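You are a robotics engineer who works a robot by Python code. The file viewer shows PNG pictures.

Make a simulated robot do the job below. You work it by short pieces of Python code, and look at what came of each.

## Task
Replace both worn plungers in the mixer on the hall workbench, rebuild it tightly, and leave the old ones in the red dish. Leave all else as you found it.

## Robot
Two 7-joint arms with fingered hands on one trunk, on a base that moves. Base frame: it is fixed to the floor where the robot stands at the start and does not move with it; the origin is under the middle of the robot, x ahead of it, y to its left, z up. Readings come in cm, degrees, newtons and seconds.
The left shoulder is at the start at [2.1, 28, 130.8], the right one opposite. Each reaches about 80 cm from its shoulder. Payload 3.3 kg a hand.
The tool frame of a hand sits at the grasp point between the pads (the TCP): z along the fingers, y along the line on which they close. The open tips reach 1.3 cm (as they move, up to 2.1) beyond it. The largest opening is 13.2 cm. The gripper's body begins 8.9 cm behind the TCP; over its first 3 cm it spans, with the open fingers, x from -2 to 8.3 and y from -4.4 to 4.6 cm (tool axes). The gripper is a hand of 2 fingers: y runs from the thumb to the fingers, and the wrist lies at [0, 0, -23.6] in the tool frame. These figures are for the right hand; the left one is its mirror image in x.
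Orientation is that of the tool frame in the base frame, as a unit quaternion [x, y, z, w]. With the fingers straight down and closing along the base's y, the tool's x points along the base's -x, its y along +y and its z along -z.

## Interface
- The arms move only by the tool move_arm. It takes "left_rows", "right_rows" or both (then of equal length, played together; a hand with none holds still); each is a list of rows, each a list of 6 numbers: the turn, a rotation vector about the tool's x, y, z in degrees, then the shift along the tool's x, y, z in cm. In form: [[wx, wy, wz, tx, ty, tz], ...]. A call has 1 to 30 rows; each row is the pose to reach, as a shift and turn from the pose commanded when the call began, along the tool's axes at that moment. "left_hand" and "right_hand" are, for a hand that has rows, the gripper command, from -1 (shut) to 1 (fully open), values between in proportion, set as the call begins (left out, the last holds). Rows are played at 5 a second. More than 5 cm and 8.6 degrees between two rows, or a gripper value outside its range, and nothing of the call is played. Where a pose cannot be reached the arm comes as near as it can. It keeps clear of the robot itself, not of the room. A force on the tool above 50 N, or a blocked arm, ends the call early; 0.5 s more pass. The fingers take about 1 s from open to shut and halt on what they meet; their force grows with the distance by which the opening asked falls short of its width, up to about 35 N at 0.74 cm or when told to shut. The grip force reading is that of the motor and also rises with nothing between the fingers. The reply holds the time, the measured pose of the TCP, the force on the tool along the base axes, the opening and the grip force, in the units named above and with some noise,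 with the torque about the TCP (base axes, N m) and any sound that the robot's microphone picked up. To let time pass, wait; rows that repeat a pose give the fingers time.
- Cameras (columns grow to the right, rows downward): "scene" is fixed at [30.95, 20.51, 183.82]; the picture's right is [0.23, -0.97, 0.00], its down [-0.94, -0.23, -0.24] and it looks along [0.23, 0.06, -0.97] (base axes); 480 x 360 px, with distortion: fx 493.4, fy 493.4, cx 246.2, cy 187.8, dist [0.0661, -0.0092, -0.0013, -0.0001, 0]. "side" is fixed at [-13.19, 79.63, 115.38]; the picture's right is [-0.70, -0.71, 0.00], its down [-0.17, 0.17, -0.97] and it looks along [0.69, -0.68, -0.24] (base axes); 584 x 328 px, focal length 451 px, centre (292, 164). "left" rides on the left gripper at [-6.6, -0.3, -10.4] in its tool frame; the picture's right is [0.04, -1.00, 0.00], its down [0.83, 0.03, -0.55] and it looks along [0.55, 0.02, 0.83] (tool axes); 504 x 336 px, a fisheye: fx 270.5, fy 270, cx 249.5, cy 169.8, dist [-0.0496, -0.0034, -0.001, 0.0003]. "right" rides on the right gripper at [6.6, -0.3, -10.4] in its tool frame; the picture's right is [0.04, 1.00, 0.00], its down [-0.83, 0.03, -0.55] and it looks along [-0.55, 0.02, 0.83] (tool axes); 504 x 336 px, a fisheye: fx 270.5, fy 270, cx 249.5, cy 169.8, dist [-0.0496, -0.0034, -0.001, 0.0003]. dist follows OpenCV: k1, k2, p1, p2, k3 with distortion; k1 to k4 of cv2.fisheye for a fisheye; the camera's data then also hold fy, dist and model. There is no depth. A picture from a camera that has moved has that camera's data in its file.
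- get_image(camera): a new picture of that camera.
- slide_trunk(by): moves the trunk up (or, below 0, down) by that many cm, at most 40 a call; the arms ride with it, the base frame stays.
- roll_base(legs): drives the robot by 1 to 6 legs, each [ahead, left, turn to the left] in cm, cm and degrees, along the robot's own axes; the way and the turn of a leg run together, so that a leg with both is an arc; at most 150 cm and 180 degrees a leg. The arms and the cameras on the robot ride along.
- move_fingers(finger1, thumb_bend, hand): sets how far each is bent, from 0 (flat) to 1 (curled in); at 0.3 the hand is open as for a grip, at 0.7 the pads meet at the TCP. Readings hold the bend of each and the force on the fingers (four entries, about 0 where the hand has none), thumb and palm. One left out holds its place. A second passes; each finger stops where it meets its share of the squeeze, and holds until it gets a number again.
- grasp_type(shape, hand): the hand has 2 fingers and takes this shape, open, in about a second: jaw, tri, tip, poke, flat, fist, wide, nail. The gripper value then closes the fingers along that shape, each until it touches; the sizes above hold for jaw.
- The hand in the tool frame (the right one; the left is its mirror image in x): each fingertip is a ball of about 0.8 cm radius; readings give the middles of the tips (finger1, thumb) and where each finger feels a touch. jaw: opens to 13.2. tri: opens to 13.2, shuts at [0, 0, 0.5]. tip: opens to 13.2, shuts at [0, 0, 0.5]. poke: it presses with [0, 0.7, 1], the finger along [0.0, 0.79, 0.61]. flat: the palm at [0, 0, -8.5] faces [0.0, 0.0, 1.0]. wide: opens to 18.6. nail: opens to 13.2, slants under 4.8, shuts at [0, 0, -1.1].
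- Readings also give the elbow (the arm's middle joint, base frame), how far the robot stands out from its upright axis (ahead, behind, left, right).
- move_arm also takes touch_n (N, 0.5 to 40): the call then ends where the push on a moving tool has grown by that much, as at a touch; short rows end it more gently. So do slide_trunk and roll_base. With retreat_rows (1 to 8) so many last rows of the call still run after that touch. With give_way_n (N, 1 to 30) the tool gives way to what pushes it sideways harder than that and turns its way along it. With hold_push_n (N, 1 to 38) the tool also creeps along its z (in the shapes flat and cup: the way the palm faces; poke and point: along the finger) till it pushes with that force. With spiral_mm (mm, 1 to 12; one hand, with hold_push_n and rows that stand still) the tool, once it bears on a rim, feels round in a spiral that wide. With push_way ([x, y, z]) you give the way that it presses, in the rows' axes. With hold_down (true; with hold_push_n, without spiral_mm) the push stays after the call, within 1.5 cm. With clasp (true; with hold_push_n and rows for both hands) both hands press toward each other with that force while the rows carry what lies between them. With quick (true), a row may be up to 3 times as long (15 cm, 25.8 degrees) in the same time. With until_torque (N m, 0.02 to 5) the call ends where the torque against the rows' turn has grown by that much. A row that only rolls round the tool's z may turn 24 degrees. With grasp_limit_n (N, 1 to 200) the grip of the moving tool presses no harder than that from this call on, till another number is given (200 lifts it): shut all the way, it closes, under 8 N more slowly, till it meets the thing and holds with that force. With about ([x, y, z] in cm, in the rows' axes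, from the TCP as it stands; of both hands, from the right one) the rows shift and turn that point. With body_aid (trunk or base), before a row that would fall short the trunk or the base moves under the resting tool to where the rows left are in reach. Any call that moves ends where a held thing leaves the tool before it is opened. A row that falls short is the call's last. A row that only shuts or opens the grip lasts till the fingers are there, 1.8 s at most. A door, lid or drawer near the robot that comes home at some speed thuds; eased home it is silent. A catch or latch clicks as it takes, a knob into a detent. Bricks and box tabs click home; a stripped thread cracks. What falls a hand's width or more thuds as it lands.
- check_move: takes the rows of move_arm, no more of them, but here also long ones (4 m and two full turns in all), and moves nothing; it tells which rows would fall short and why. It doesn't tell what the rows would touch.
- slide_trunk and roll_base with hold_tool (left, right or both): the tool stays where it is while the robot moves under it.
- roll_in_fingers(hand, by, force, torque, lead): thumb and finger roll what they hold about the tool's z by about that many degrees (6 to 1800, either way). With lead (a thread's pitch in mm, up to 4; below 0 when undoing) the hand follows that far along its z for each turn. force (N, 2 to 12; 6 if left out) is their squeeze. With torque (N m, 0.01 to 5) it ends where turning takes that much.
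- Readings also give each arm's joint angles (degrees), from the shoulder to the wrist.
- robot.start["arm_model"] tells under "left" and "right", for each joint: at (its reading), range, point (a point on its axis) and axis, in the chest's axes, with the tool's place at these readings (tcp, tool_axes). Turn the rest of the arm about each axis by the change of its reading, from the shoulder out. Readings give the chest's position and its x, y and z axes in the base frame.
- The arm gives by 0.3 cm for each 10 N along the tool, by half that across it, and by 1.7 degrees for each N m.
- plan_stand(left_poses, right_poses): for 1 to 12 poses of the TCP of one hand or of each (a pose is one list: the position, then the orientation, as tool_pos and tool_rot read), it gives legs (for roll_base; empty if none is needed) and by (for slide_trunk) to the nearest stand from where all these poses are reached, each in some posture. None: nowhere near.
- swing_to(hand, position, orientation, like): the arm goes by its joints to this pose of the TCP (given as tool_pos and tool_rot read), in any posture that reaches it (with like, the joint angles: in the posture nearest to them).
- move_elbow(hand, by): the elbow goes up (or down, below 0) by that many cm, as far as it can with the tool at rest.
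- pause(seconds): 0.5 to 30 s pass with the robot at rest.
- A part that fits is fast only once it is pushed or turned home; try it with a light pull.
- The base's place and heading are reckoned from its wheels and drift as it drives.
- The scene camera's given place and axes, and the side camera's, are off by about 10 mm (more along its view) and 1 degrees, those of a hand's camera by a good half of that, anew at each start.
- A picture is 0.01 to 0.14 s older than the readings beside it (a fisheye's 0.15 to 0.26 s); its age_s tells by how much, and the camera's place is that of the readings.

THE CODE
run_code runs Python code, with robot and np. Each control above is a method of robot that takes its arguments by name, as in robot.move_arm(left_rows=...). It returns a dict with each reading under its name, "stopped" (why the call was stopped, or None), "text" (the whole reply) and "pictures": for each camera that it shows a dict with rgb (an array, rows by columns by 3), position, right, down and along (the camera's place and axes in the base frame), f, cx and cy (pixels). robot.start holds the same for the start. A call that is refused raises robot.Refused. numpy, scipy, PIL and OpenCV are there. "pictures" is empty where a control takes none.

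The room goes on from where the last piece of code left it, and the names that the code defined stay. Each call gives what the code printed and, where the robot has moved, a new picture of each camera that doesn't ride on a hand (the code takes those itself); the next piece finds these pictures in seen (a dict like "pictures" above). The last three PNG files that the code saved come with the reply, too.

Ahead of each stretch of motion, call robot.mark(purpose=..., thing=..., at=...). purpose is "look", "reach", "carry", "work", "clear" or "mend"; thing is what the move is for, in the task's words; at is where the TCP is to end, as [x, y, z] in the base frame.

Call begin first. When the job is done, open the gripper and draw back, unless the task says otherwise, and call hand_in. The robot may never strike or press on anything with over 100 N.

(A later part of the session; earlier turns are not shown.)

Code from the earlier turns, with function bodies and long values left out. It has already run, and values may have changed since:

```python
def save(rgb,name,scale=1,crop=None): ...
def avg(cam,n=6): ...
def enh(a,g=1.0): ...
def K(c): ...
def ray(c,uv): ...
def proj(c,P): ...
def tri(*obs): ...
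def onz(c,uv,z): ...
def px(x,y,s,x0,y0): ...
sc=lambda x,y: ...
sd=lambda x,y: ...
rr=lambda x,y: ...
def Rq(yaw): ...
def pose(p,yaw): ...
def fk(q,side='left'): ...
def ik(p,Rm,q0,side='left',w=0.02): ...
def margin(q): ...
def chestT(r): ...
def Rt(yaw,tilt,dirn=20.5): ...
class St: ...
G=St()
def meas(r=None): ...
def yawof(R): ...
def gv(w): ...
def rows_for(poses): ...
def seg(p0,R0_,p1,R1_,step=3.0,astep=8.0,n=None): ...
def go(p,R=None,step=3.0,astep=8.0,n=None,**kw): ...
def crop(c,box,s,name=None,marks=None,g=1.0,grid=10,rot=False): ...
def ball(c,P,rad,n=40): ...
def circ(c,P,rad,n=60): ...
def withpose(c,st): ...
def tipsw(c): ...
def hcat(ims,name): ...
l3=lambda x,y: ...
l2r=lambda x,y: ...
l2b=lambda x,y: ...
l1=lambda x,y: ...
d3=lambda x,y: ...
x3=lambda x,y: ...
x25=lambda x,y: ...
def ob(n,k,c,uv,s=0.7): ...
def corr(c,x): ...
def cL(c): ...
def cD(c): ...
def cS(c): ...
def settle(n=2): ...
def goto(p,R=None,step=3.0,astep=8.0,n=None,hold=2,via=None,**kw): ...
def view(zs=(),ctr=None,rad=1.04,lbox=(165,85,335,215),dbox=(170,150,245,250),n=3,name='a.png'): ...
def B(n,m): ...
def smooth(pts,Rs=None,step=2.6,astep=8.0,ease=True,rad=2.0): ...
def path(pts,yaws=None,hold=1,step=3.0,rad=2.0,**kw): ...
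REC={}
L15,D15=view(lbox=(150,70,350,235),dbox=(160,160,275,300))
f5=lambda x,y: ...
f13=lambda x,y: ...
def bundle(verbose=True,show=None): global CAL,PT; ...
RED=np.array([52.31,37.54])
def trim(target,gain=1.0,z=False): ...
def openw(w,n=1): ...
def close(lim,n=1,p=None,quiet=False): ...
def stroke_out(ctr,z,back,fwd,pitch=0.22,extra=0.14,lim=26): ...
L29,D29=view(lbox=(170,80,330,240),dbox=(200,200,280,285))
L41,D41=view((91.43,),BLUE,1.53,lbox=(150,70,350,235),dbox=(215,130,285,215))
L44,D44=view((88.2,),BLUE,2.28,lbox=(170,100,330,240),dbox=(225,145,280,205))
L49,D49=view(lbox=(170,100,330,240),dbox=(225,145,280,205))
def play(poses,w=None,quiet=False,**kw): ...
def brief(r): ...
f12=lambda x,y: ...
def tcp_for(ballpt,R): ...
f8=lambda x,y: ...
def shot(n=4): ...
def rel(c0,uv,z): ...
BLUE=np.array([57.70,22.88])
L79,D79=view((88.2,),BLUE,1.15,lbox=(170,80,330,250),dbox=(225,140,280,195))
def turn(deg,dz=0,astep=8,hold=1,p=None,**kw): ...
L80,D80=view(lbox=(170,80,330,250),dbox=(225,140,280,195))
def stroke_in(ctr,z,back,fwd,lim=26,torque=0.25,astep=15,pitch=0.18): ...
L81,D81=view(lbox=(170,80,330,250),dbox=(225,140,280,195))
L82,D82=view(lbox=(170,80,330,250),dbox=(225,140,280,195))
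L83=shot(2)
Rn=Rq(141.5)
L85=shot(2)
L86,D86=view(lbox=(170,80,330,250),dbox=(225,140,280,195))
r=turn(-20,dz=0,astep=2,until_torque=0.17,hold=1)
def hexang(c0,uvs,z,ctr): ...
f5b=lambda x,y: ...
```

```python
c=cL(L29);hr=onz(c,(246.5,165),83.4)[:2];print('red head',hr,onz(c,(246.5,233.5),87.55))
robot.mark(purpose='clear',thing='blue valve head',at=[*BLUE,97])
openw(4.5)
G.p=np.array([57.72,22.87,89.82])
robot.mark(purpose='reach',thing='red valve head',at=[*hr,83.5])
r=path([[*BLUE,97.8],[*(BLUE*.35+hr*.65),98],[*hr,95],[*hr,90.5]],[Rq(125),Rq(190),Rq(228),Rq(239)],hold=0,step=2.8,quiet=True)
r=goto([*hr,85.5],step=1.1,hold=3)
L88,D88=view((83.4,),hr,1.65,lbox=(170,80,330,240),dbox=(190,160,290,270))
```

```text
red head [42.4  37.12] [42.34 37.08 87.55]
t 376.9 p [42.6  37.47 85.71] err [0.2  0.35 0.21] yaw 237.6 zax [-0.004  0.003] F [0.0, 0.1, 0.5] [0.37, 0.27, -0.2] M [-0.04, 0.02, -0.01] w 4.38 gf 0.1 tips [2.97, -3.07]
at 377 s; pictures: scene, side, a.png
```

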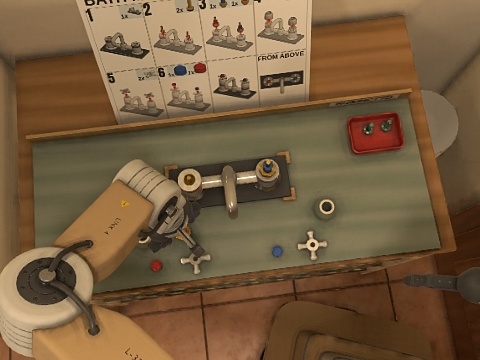

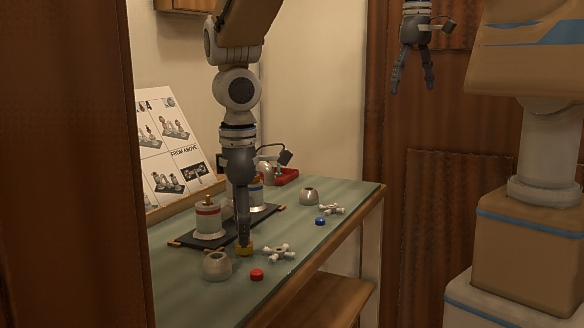

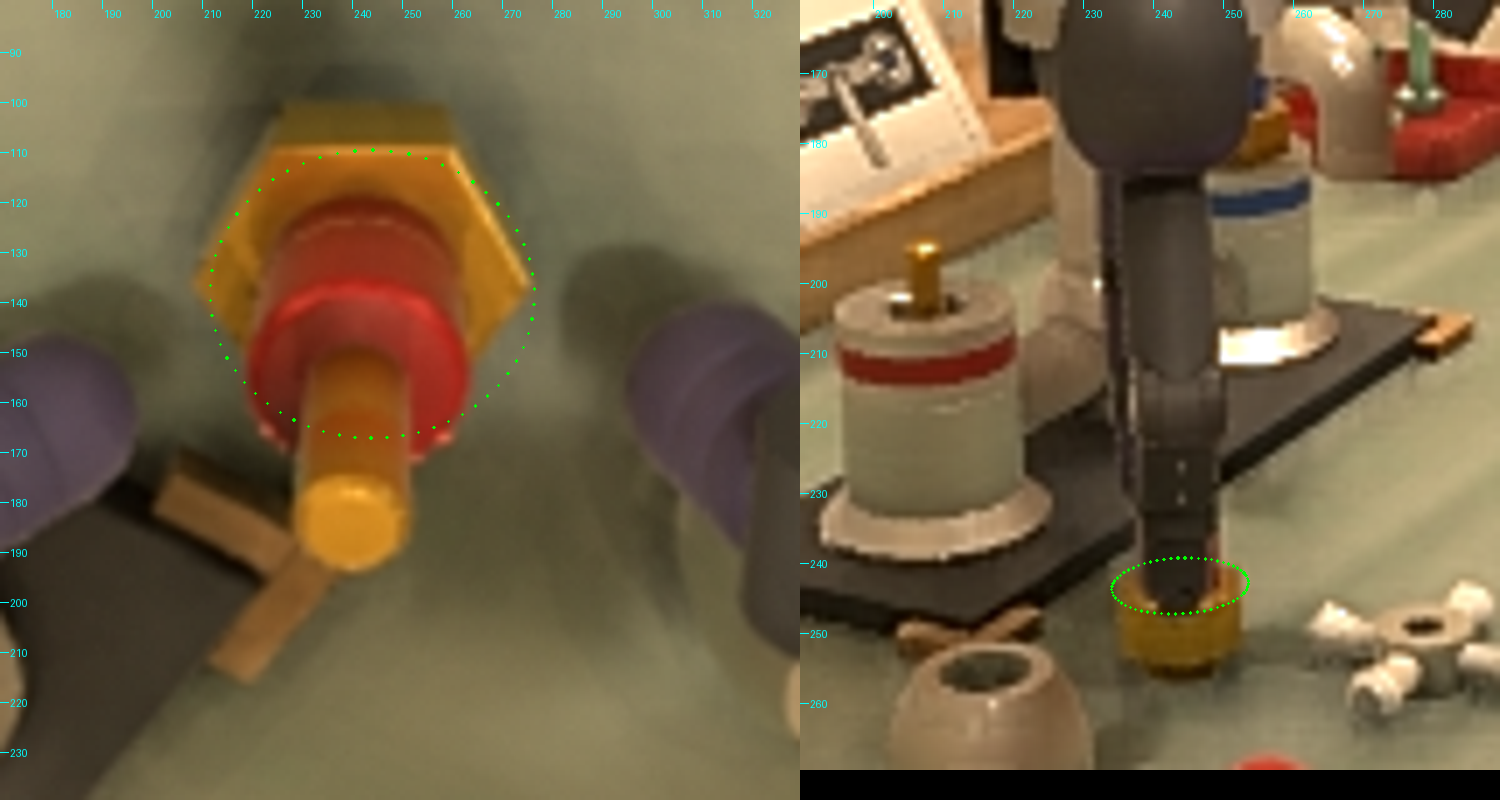

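```python
G.p=G.p+[0.17,0.28,0.15];G.R=meas()[1]
L88=shot(2)
d=(rel(L88,(242,136),83.4)+rel(L88,(240,184.5),87.55))/2;print(d,rel(L88,(242,136),83.4))
d=d+0.06*G.R.apply([0,1,0])[:2]
r=goto([*(G.p[:2]+d),83.48],Rq(238),step=0.7,hold=3,w=4.0)
L89=shot(2)
r=close(22,n=6)
L90=shot(2)
hcat([crop(L89,(170,100,330,250),5),crop(L90,(170,100,330,250),5)],'b.png')
robot.mark(purpose='carry',thing='red valve head',at=[*RED,90.2])
r=goto(G.p+[0,0,1.5],step=.75,hold=0,quiet=True)
r=path([[*hr,91],[*(hr*.4+RED*.6),95.5],[*RED,95.5]],[256,298,325],hold=0,step=2.5,quiet=True)
r=goto([*RED,92.75],step=0.7,hold=4)
L91,D91=view((88.2,),RED,1.15,lbox=(170,80,330,250),dbox=(180,155,235,215))
```

```text
[-0.11675279 -0.38879563] [-0.10175279 -0.37879563]
t 378.4 p [42.48 36.97 83.4 ] err [-0.02 -0.01 -0.08] yaw 238.3 zax [0.001 0.003] F [0.0, -0.8, 0.4] [-0.25, 0.12, -0.14] M [-0.03, 0.02, 0.0] w 3.88 gf 0.1 tips [2.82, -2.86]
t 380.4 p [42.47 36.97 83.37] err [-0.03 -0.01 -0.11] yaw 238.3 zax [0.001 0.003] F [0.6, 0.5, 0.6] [-0.27, -0.06, -0.08] M [0.03, -0.02, -0.02] w 2.91 gf 22.1 tips [2.13, -2.17]
t 386.0 p [52.31 37.82 92.62] err [ 0.    0.28 -0.13] yaw 325.6 zax [ 0.003 -0.003] F [-0.1, 0.1, -2.0] [-0.37, 0.2, -1.62] M [0.02, -0.03, 0.0] w 2.9 gf 21.7 tips [2.13, -2.17]
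at 386 s; pictures: scene, side, b.png, a.png
```

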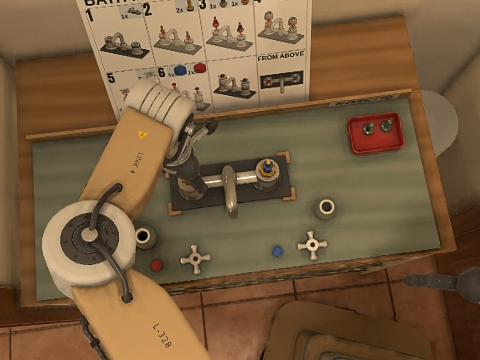

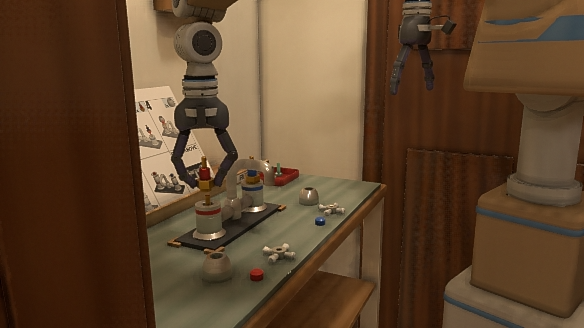

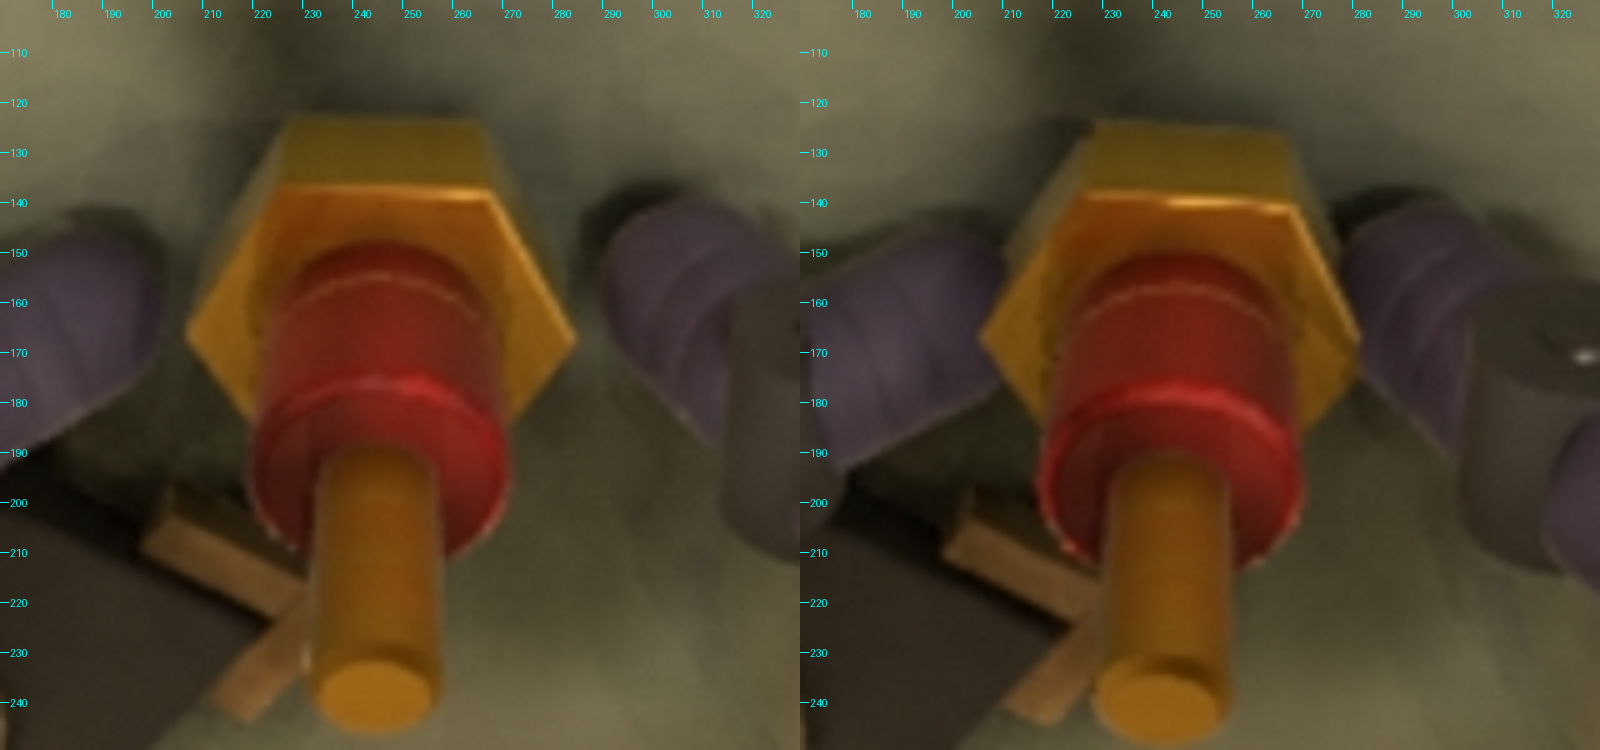

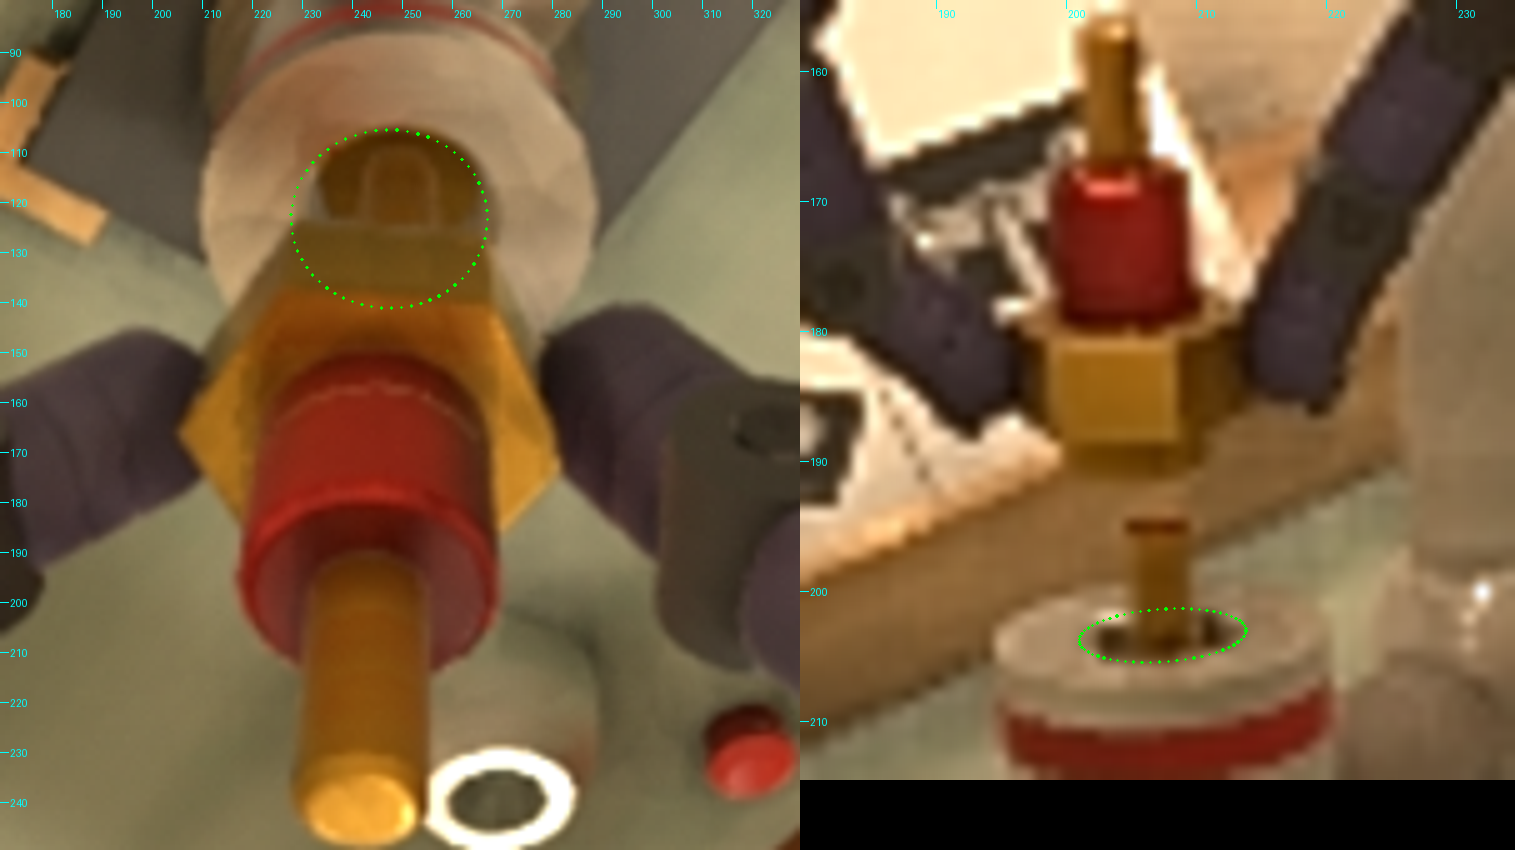

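```python
c=cL(L91);zt=L91['tbest'][2]
h1=onz(c,(243.7,168.7),zt-0.03);b=onz(c,(249.6,123.8),88.2)
dt=G.R.inv().apply(np.r_[(h1-b)[:2],0]);print(h1,b,dt)
dt=dt-[0.12,0.04,0];d=-G.R.apply(dt);d[2]=0;print(d)
r=goto(G.p+d+[0,0,-.35],n=2,hold=2)
L92,D92=view((88.2,),RED,1.15,lbox=(170,80,330,250),dbox=(180,155,235,215))
```

```text
[52.22 37.79 92.68] [52.24 37.44 88.2 ] [0.21713479 0.27523169 0.        ]
[-0.05535519 -0.24840475  0.        ]
t 387.0 p [52.31 37.52 92.28] err [ 0.06  0.23 -0.12] yaw 325.6 zax [ 0.005 -0.004] F [0.5, -0.1, -2.1] [0.09, -0.19, -1.24] M [0.0, -0.02, 0.01] w 2.9 gf 22.0 tips [2.13, -2.17]
at 387 s; pictures: scene, side, a.png
```

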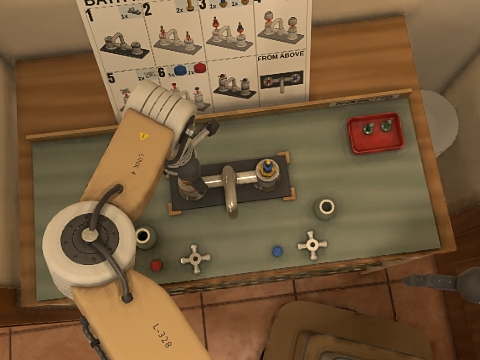

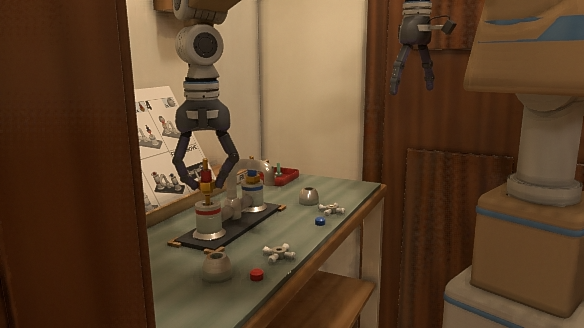

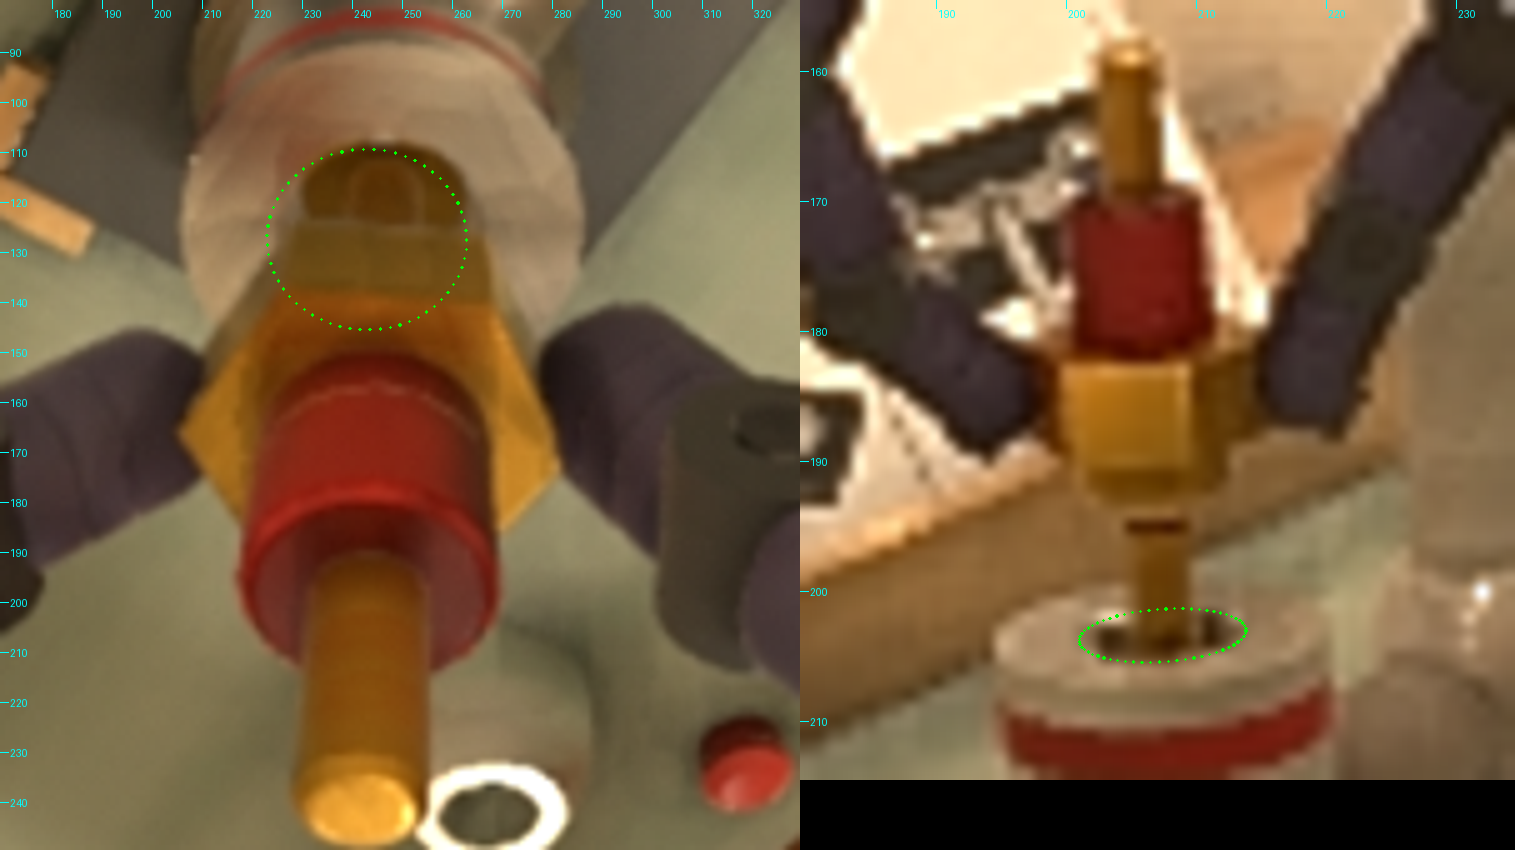

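```python
r=goto(G.p+[0,0,-2.45],step=0.17,hold=0,touch_n=3)
L93,D93=view((88.2,),RED,1.15,lbox=(170,80,330,250),dbox=(180,155,235,215))
```

```text
t 390.3 p [52.36 37.53 89.94] err [ 0.11  0.24 -0.01] yaw 325.6 zax [ 0.005 -0.004] F [-0.1, -0.1, 1.2]  M [0.08, 0.01, 0.0] w 2.87 gf 21.7 tips [2.13, -2.13]
at 390 s; pictures: scene, side, a.png
```

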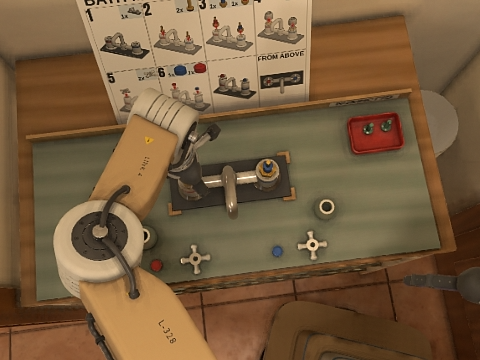

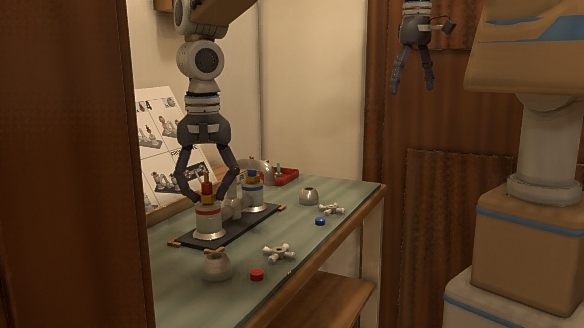

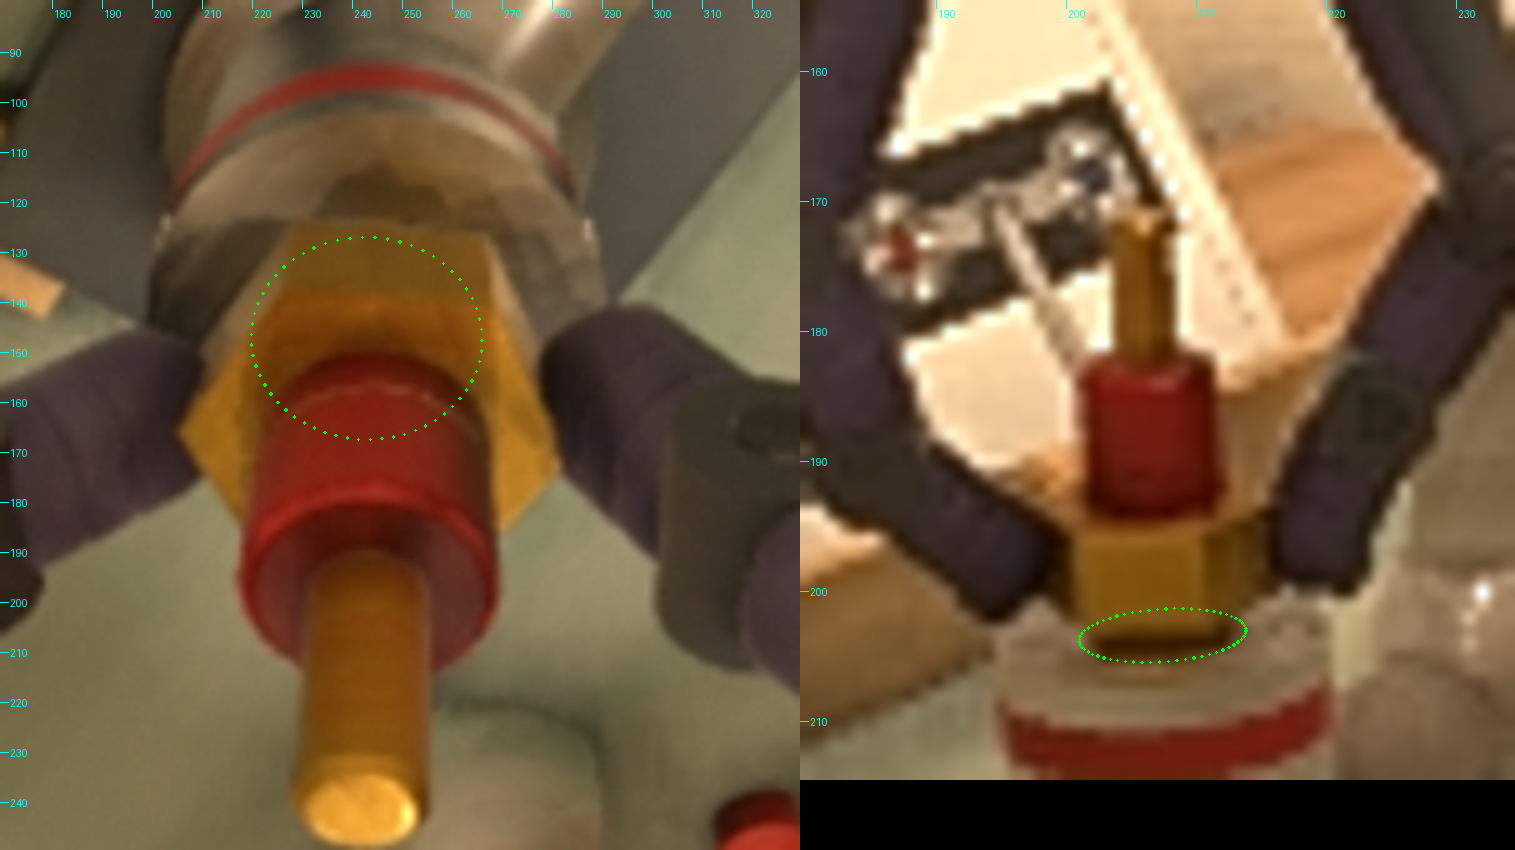

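```python
G.p=G.p+[0.08,0.22,0]
robot.mark(purpose='work',thing='red valve head',at=[*RED,89.8])
r=turn(-335,astep=14,hold=1,hold_push_n=4,until_torque=0.25)
print(r.get('left_touch'),r['left_joint angles'])
L94,D94=view(lbox=(170,80,330,250),dbox=(180,155,235,215))
```

```text
t 395.7 p [52.33 37.48 89.74] err [-0.   -0.03  0.  ] yaw -9.9 zax [0.006 0.001] F [0.9, 1.9, 3.4]  M [0.06, -0.04, 0.04] w 2.84 gf 21.8 tips [2.13, -2.23]
[[-0.08, 1.67, 0.4], [0.1, -1.58, 0.38]] [103.1, 47.7, -147.9, 74.7, -43.9, 19.3, -159.0]
at 396 s; pictures: scene, side, a.png
```

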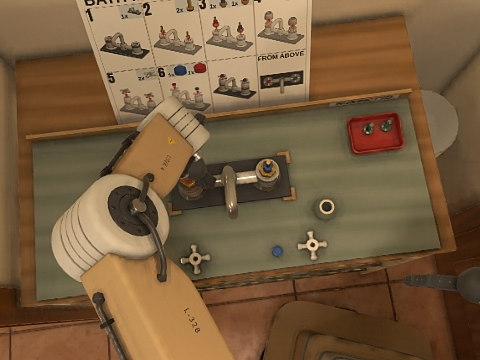

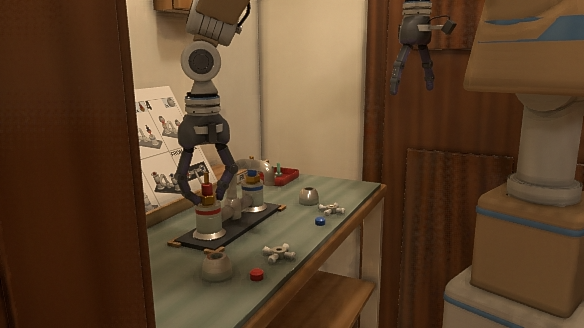

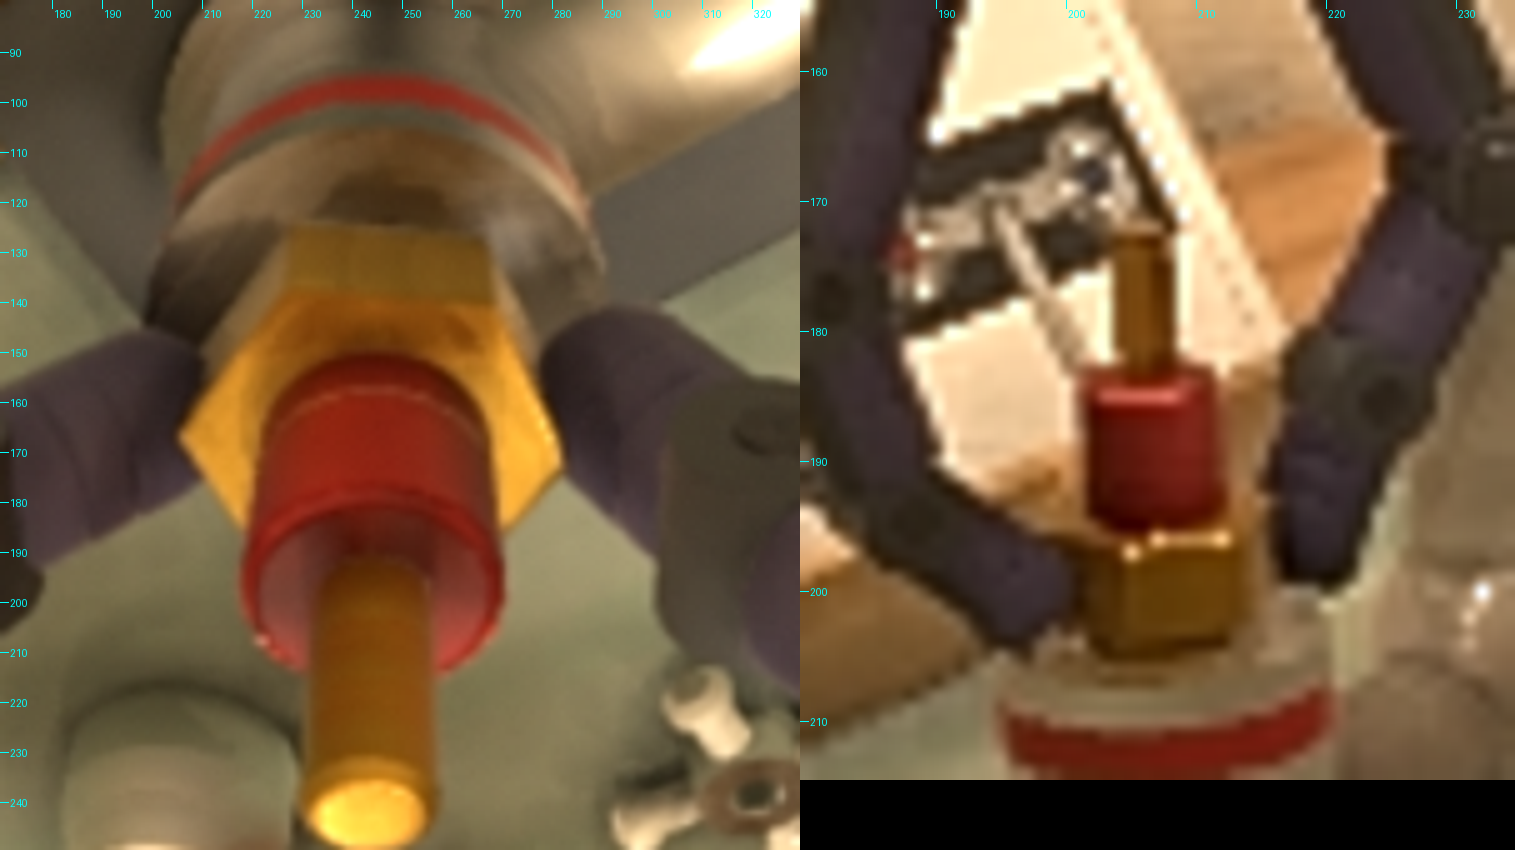

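```python
r=stroke_in([52.32,37.52],90.0,350,350)
L95=shot(2);print(r.get('left_touch'),r['left_joint angles'])
if not r['stopped']:
    r=stroke_in([52.32,37.52],89.98,350,350,lim=32,astep=12.5,torque=0.2)
    print(r.get('left_touch'),r['left_joint angles'])
L96,D96=view(lbox=(170,80,330,250),dbox=(180,155,235,215))
crop(L95,(170,80,330,250),5,'b.png',g=1.2)
```

```text
t 408.1 p [52.16 37.51 89.6 ] err [-0.16 -0.01 -0.2 ] yaw -9.4 zax [ 0.004 -0.002] F [-3.6, 0.9, 0.7]  M [0.0, -0.03, 0.05] w 2.88 gf 26.3 tips [2.13, -2.09]
[[-0.03, 1.7, 0.52], [-0.16, -1.59, 0.33]] [97.1, 51.8, -132.6, 72.0, -54.9, 14.7, -166.2]
t 420.9 p [52.25 37.35 89.64] err [-0.07 -0.17 -0.14] yaw -9.8 zax [ 0.006 -0.003] F [2.2, -1.6, 0.8]  M [-0.02, 0.03, 0.03] w 2.88 gf 32.2 tips [2.17, -2.0]
[[-0.02, 1.77, 0.38], [-0.06, -1.5, 0.38]] [96.6, 51.8, -132.1, 71.9, -54.7, 14.4, -166.5]
at 421 s; pictures: scene, side, a.png, b.png
```

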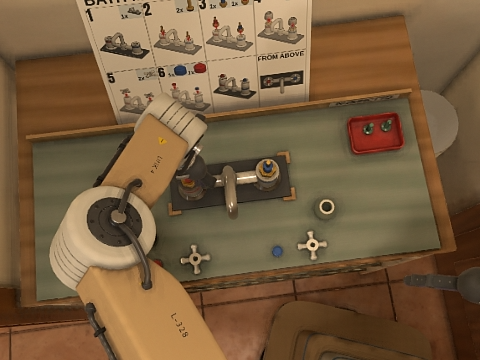

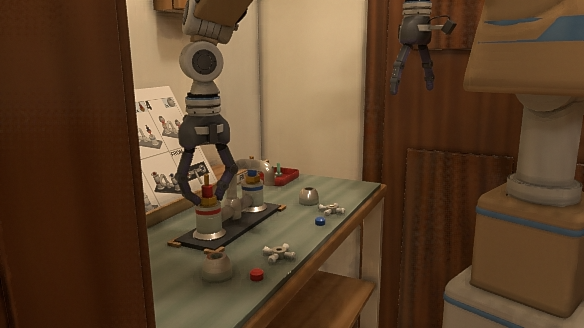

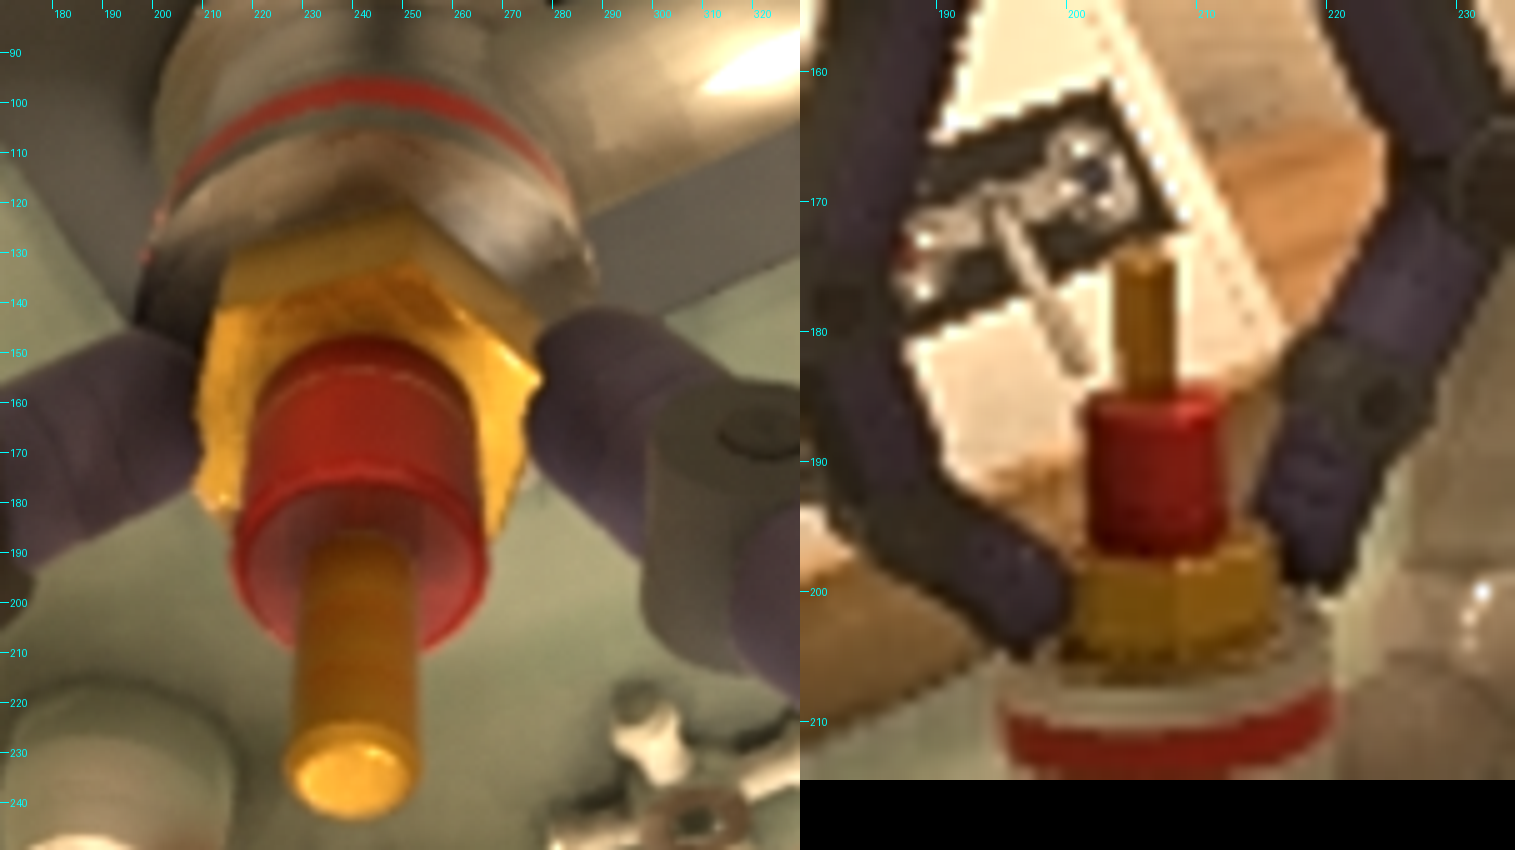

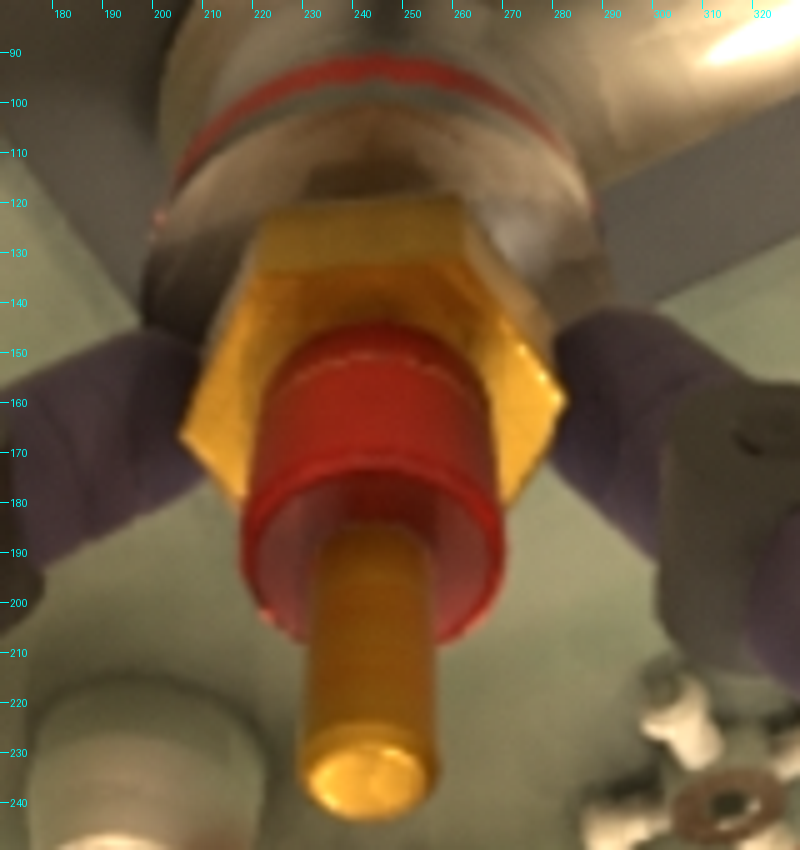

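```python
openw(4.3)
turn(180,astep=23,p=[52.35,37.56,89.92],hold=0,quiet=True)
r=close(200,n=6);print(r.get('left_touch'))
L97=shot(2)
r=turn(-84,dz=-0.03,astep=3,until_torque=0.5,hold=1);print(r.get('left_touch'))
L98,D98=view(lbox=(170,80,330,250),dbox=(180,155,235,215))
crop(L97,(170,80,330,250),5,'b.png',g=1.2)
```

```text
t 426.1 p [52.15 37.48 89.78] err [-0.2  -0.08 -0.14] yaw 170.2 zax [0.    0.002] F [0.1, 2.2, 0.2] [0.1, 0.63, 0.17] M [0.0, 0.0, -0.01] w 3.0 gf 35.0 tips [2.1, -2.13]
[[-0.01, 1.67, 0.47], [-0.01, -1.63, 0.38]]
t 431.8 p [52.35 37.59 89.87] err [0. 0. 0.] yaw 115.9 zax [ 0.002 -0.001] F [1.8, 1.3, 0.0]  M [-0.01, -0.01, 0.39] w 3.0 gf 35.1 tips [2.1, -2.13]
   >> stopped in row 20 (left hand): the torque grew by the amount asked; the commanded pose is now the measured one
[[0.02, 1.65, 0.39], [0.03, -1.59, 0.39]]
at 432 s; pictures: scene, side, a.png, b.png
```

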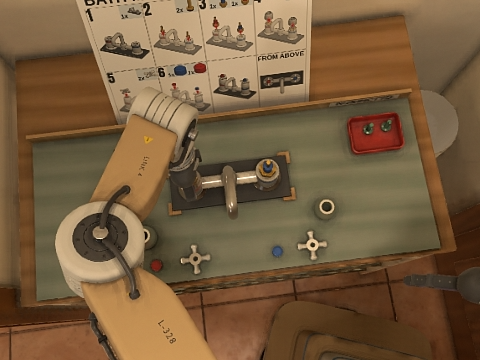

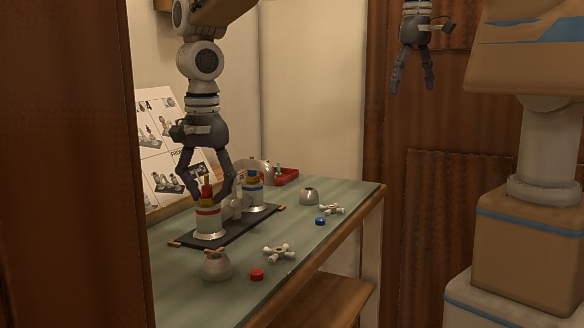

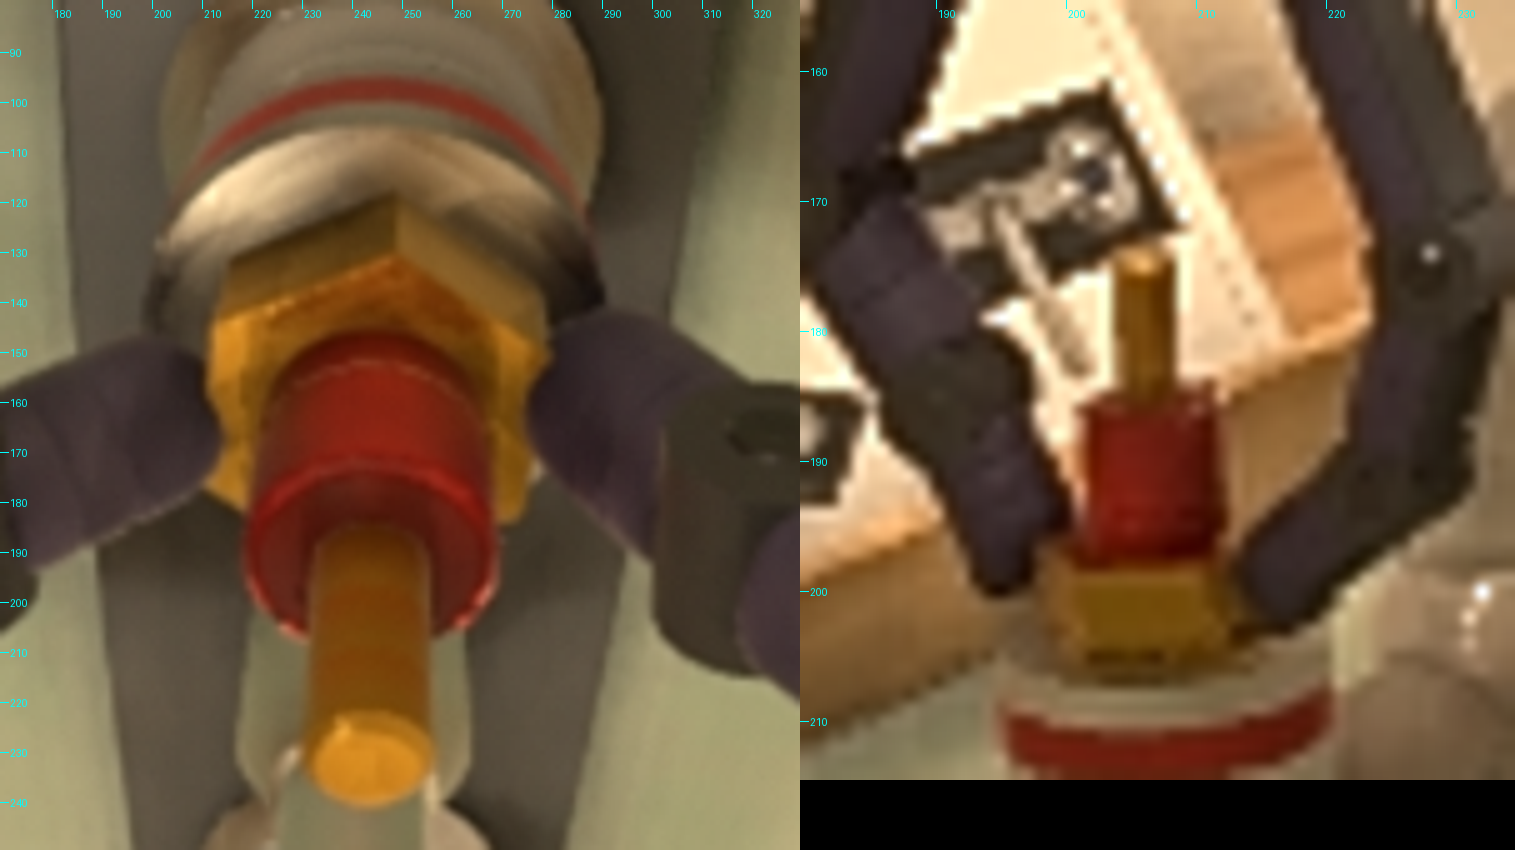

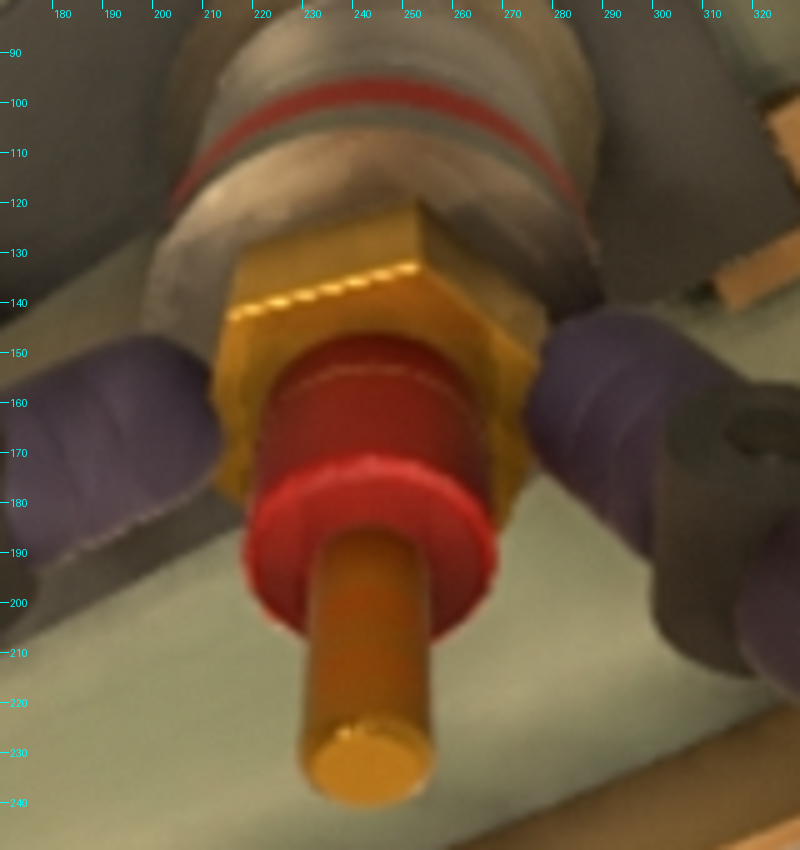

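```python
robot.mark(purpose='clear',thing='red valve head',at=[*RED,97])
openw(4.6)
cr=REC['rshr'][:2].copy();c=cL(L15);cr=onz(c,(245,196.5),84.8)[:2];print(cr,REC['rshr'])
robot.mark(purpose='reach',thing='cover of the red tap',at=[*cr,82.85])
r=path([[*RED,97],[*(RED*.3+cr*.7),96],[*cr,92],[*cr,89.5]],[Rq(118),Rq(130),Rq(135),Rq(135)],hold=0,step=2.8,quiet=True,w=6.0)
r=goto([*cr,86.0],step=1.1,hold=3)
L99,D99=view((84.8,),cr,1.53,lbox=(150,70,350,235),dbox=(160,200,275,300))
```

```text
[39.94 44.44] [40.01 44.44 82.72]
t 436.9 p [40.02 44.49 86.  ] err [0.08 0.05 0.  ] yaw 134.4 zax [-0.004 -0.   ] F [0.0, -0.4, -0.5] [-0.19, -0.22, -0.11] M [0.01, 0.0, -0.02] w 5.92 gf 0.0 tips [3.65, -3.91]
at 437 s; pictures: scene, side, a.png
```

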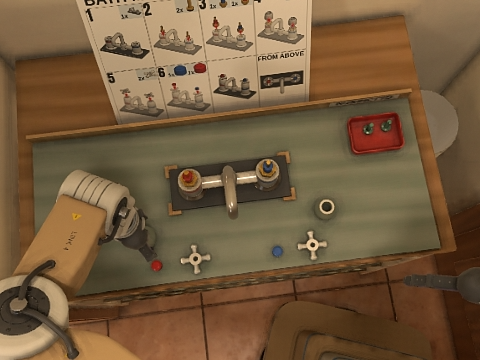

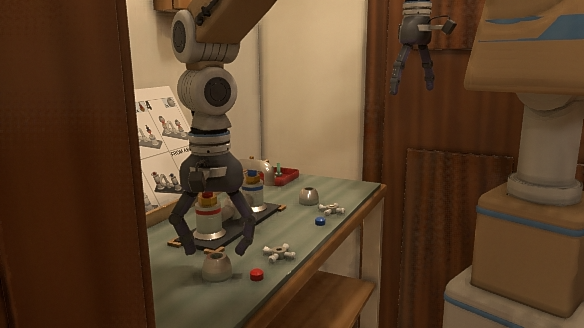

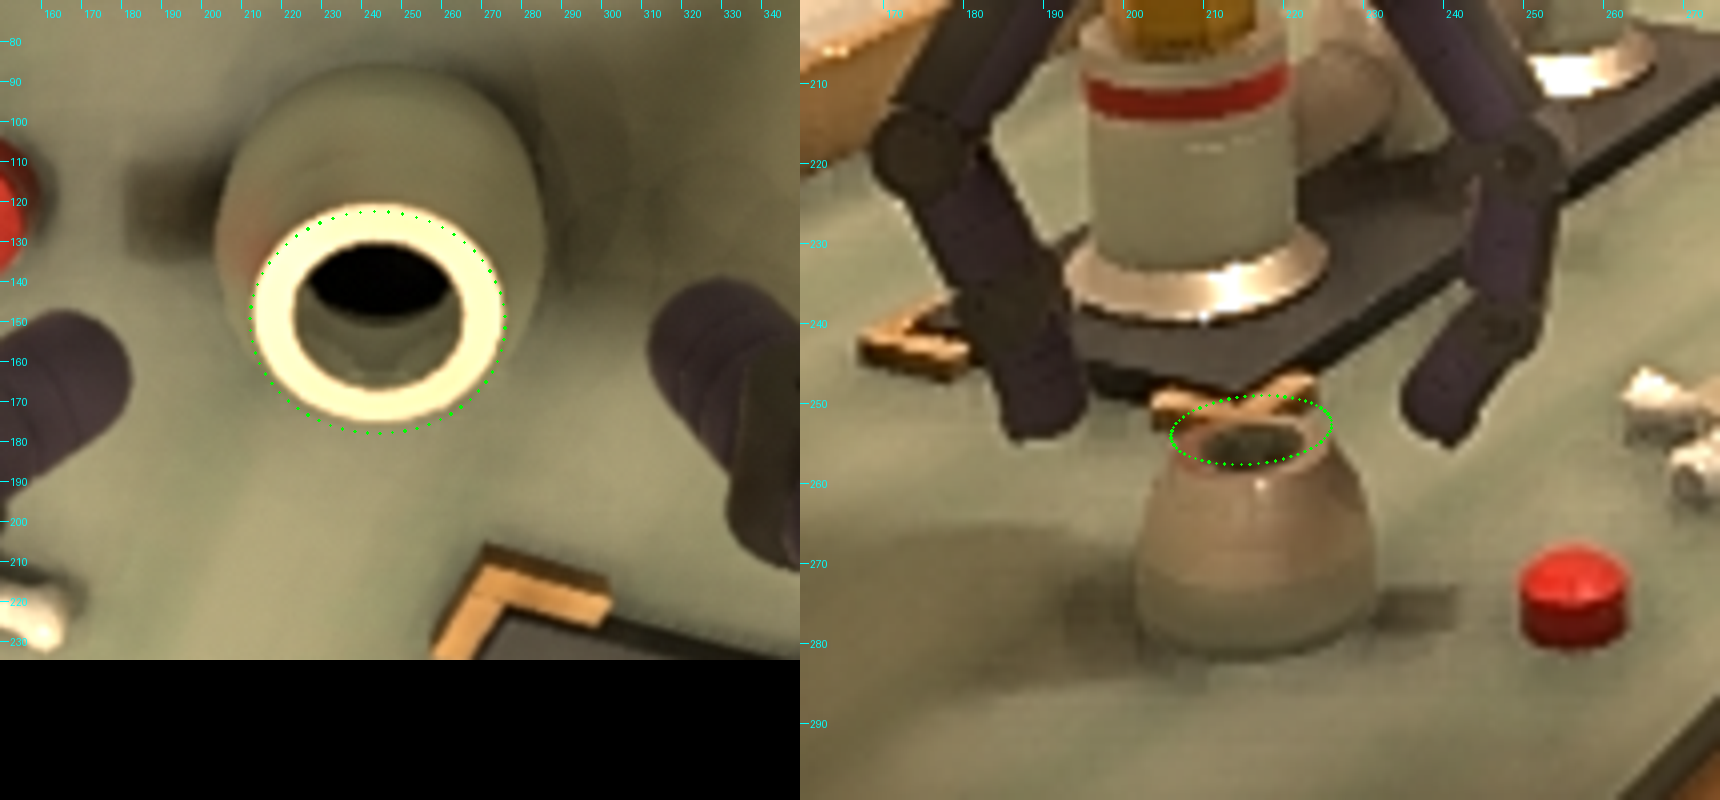

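```python
d=rel(L99,(244.5,148),84.6);print(d)
r=goto([*(G.p[:2]+d*.7),82.85],step=1.0,hold=2,quiet=True)
r=close(14,n=5)
L100=shot(2)
robot.mark(purpose='carry',thing='cover of the red tap',at=[*RED,89.8])
r=goto(G.p+[0,0,1.5],step=.75,hold=0,quiet=True)
r=path([[*cr,91],[*(cr*.5+RED*.5),98.3],[*RED,98.3],[*RED,96.3]],hold=0,step=2.5,quiet=True,rad=1.5)
r=goto([*RED,92.1],step=0.8,hold=4,touch_n=3)
L101,D101=view((93.7,),RED,.42,lbox=(170,130,330,250),dbox=(180,155,235,215))
```

```text
[-0.08626219  0.09534082]
t 440.4 p [39.97 44.61 82.82] err [ 0.09  0.1  -0.03] yaw 134.4 zax [-0.004 -0.   ] F [-0.8, -0.2, -0.5] [-0.14, 0.24, 0.03] M [-0.03, -0.06, -0.05] w 3.92 gf 14.3 tips [2.76, -2.7]
t 446.8 p [52.34 37.49 92.07] err [ 0.03 -0.05 -0.03] yaw 134.2 zax [-0.004 -0.   ] F [-1.1, 0.2, -0.5] [-0.16, 0.08, -0.63] M [0.03, 0.04, 0.03] w 3.92 gf 13.8 tips [2.76, -2.7]
at 447 s; pictures: scene, side, a.png
```

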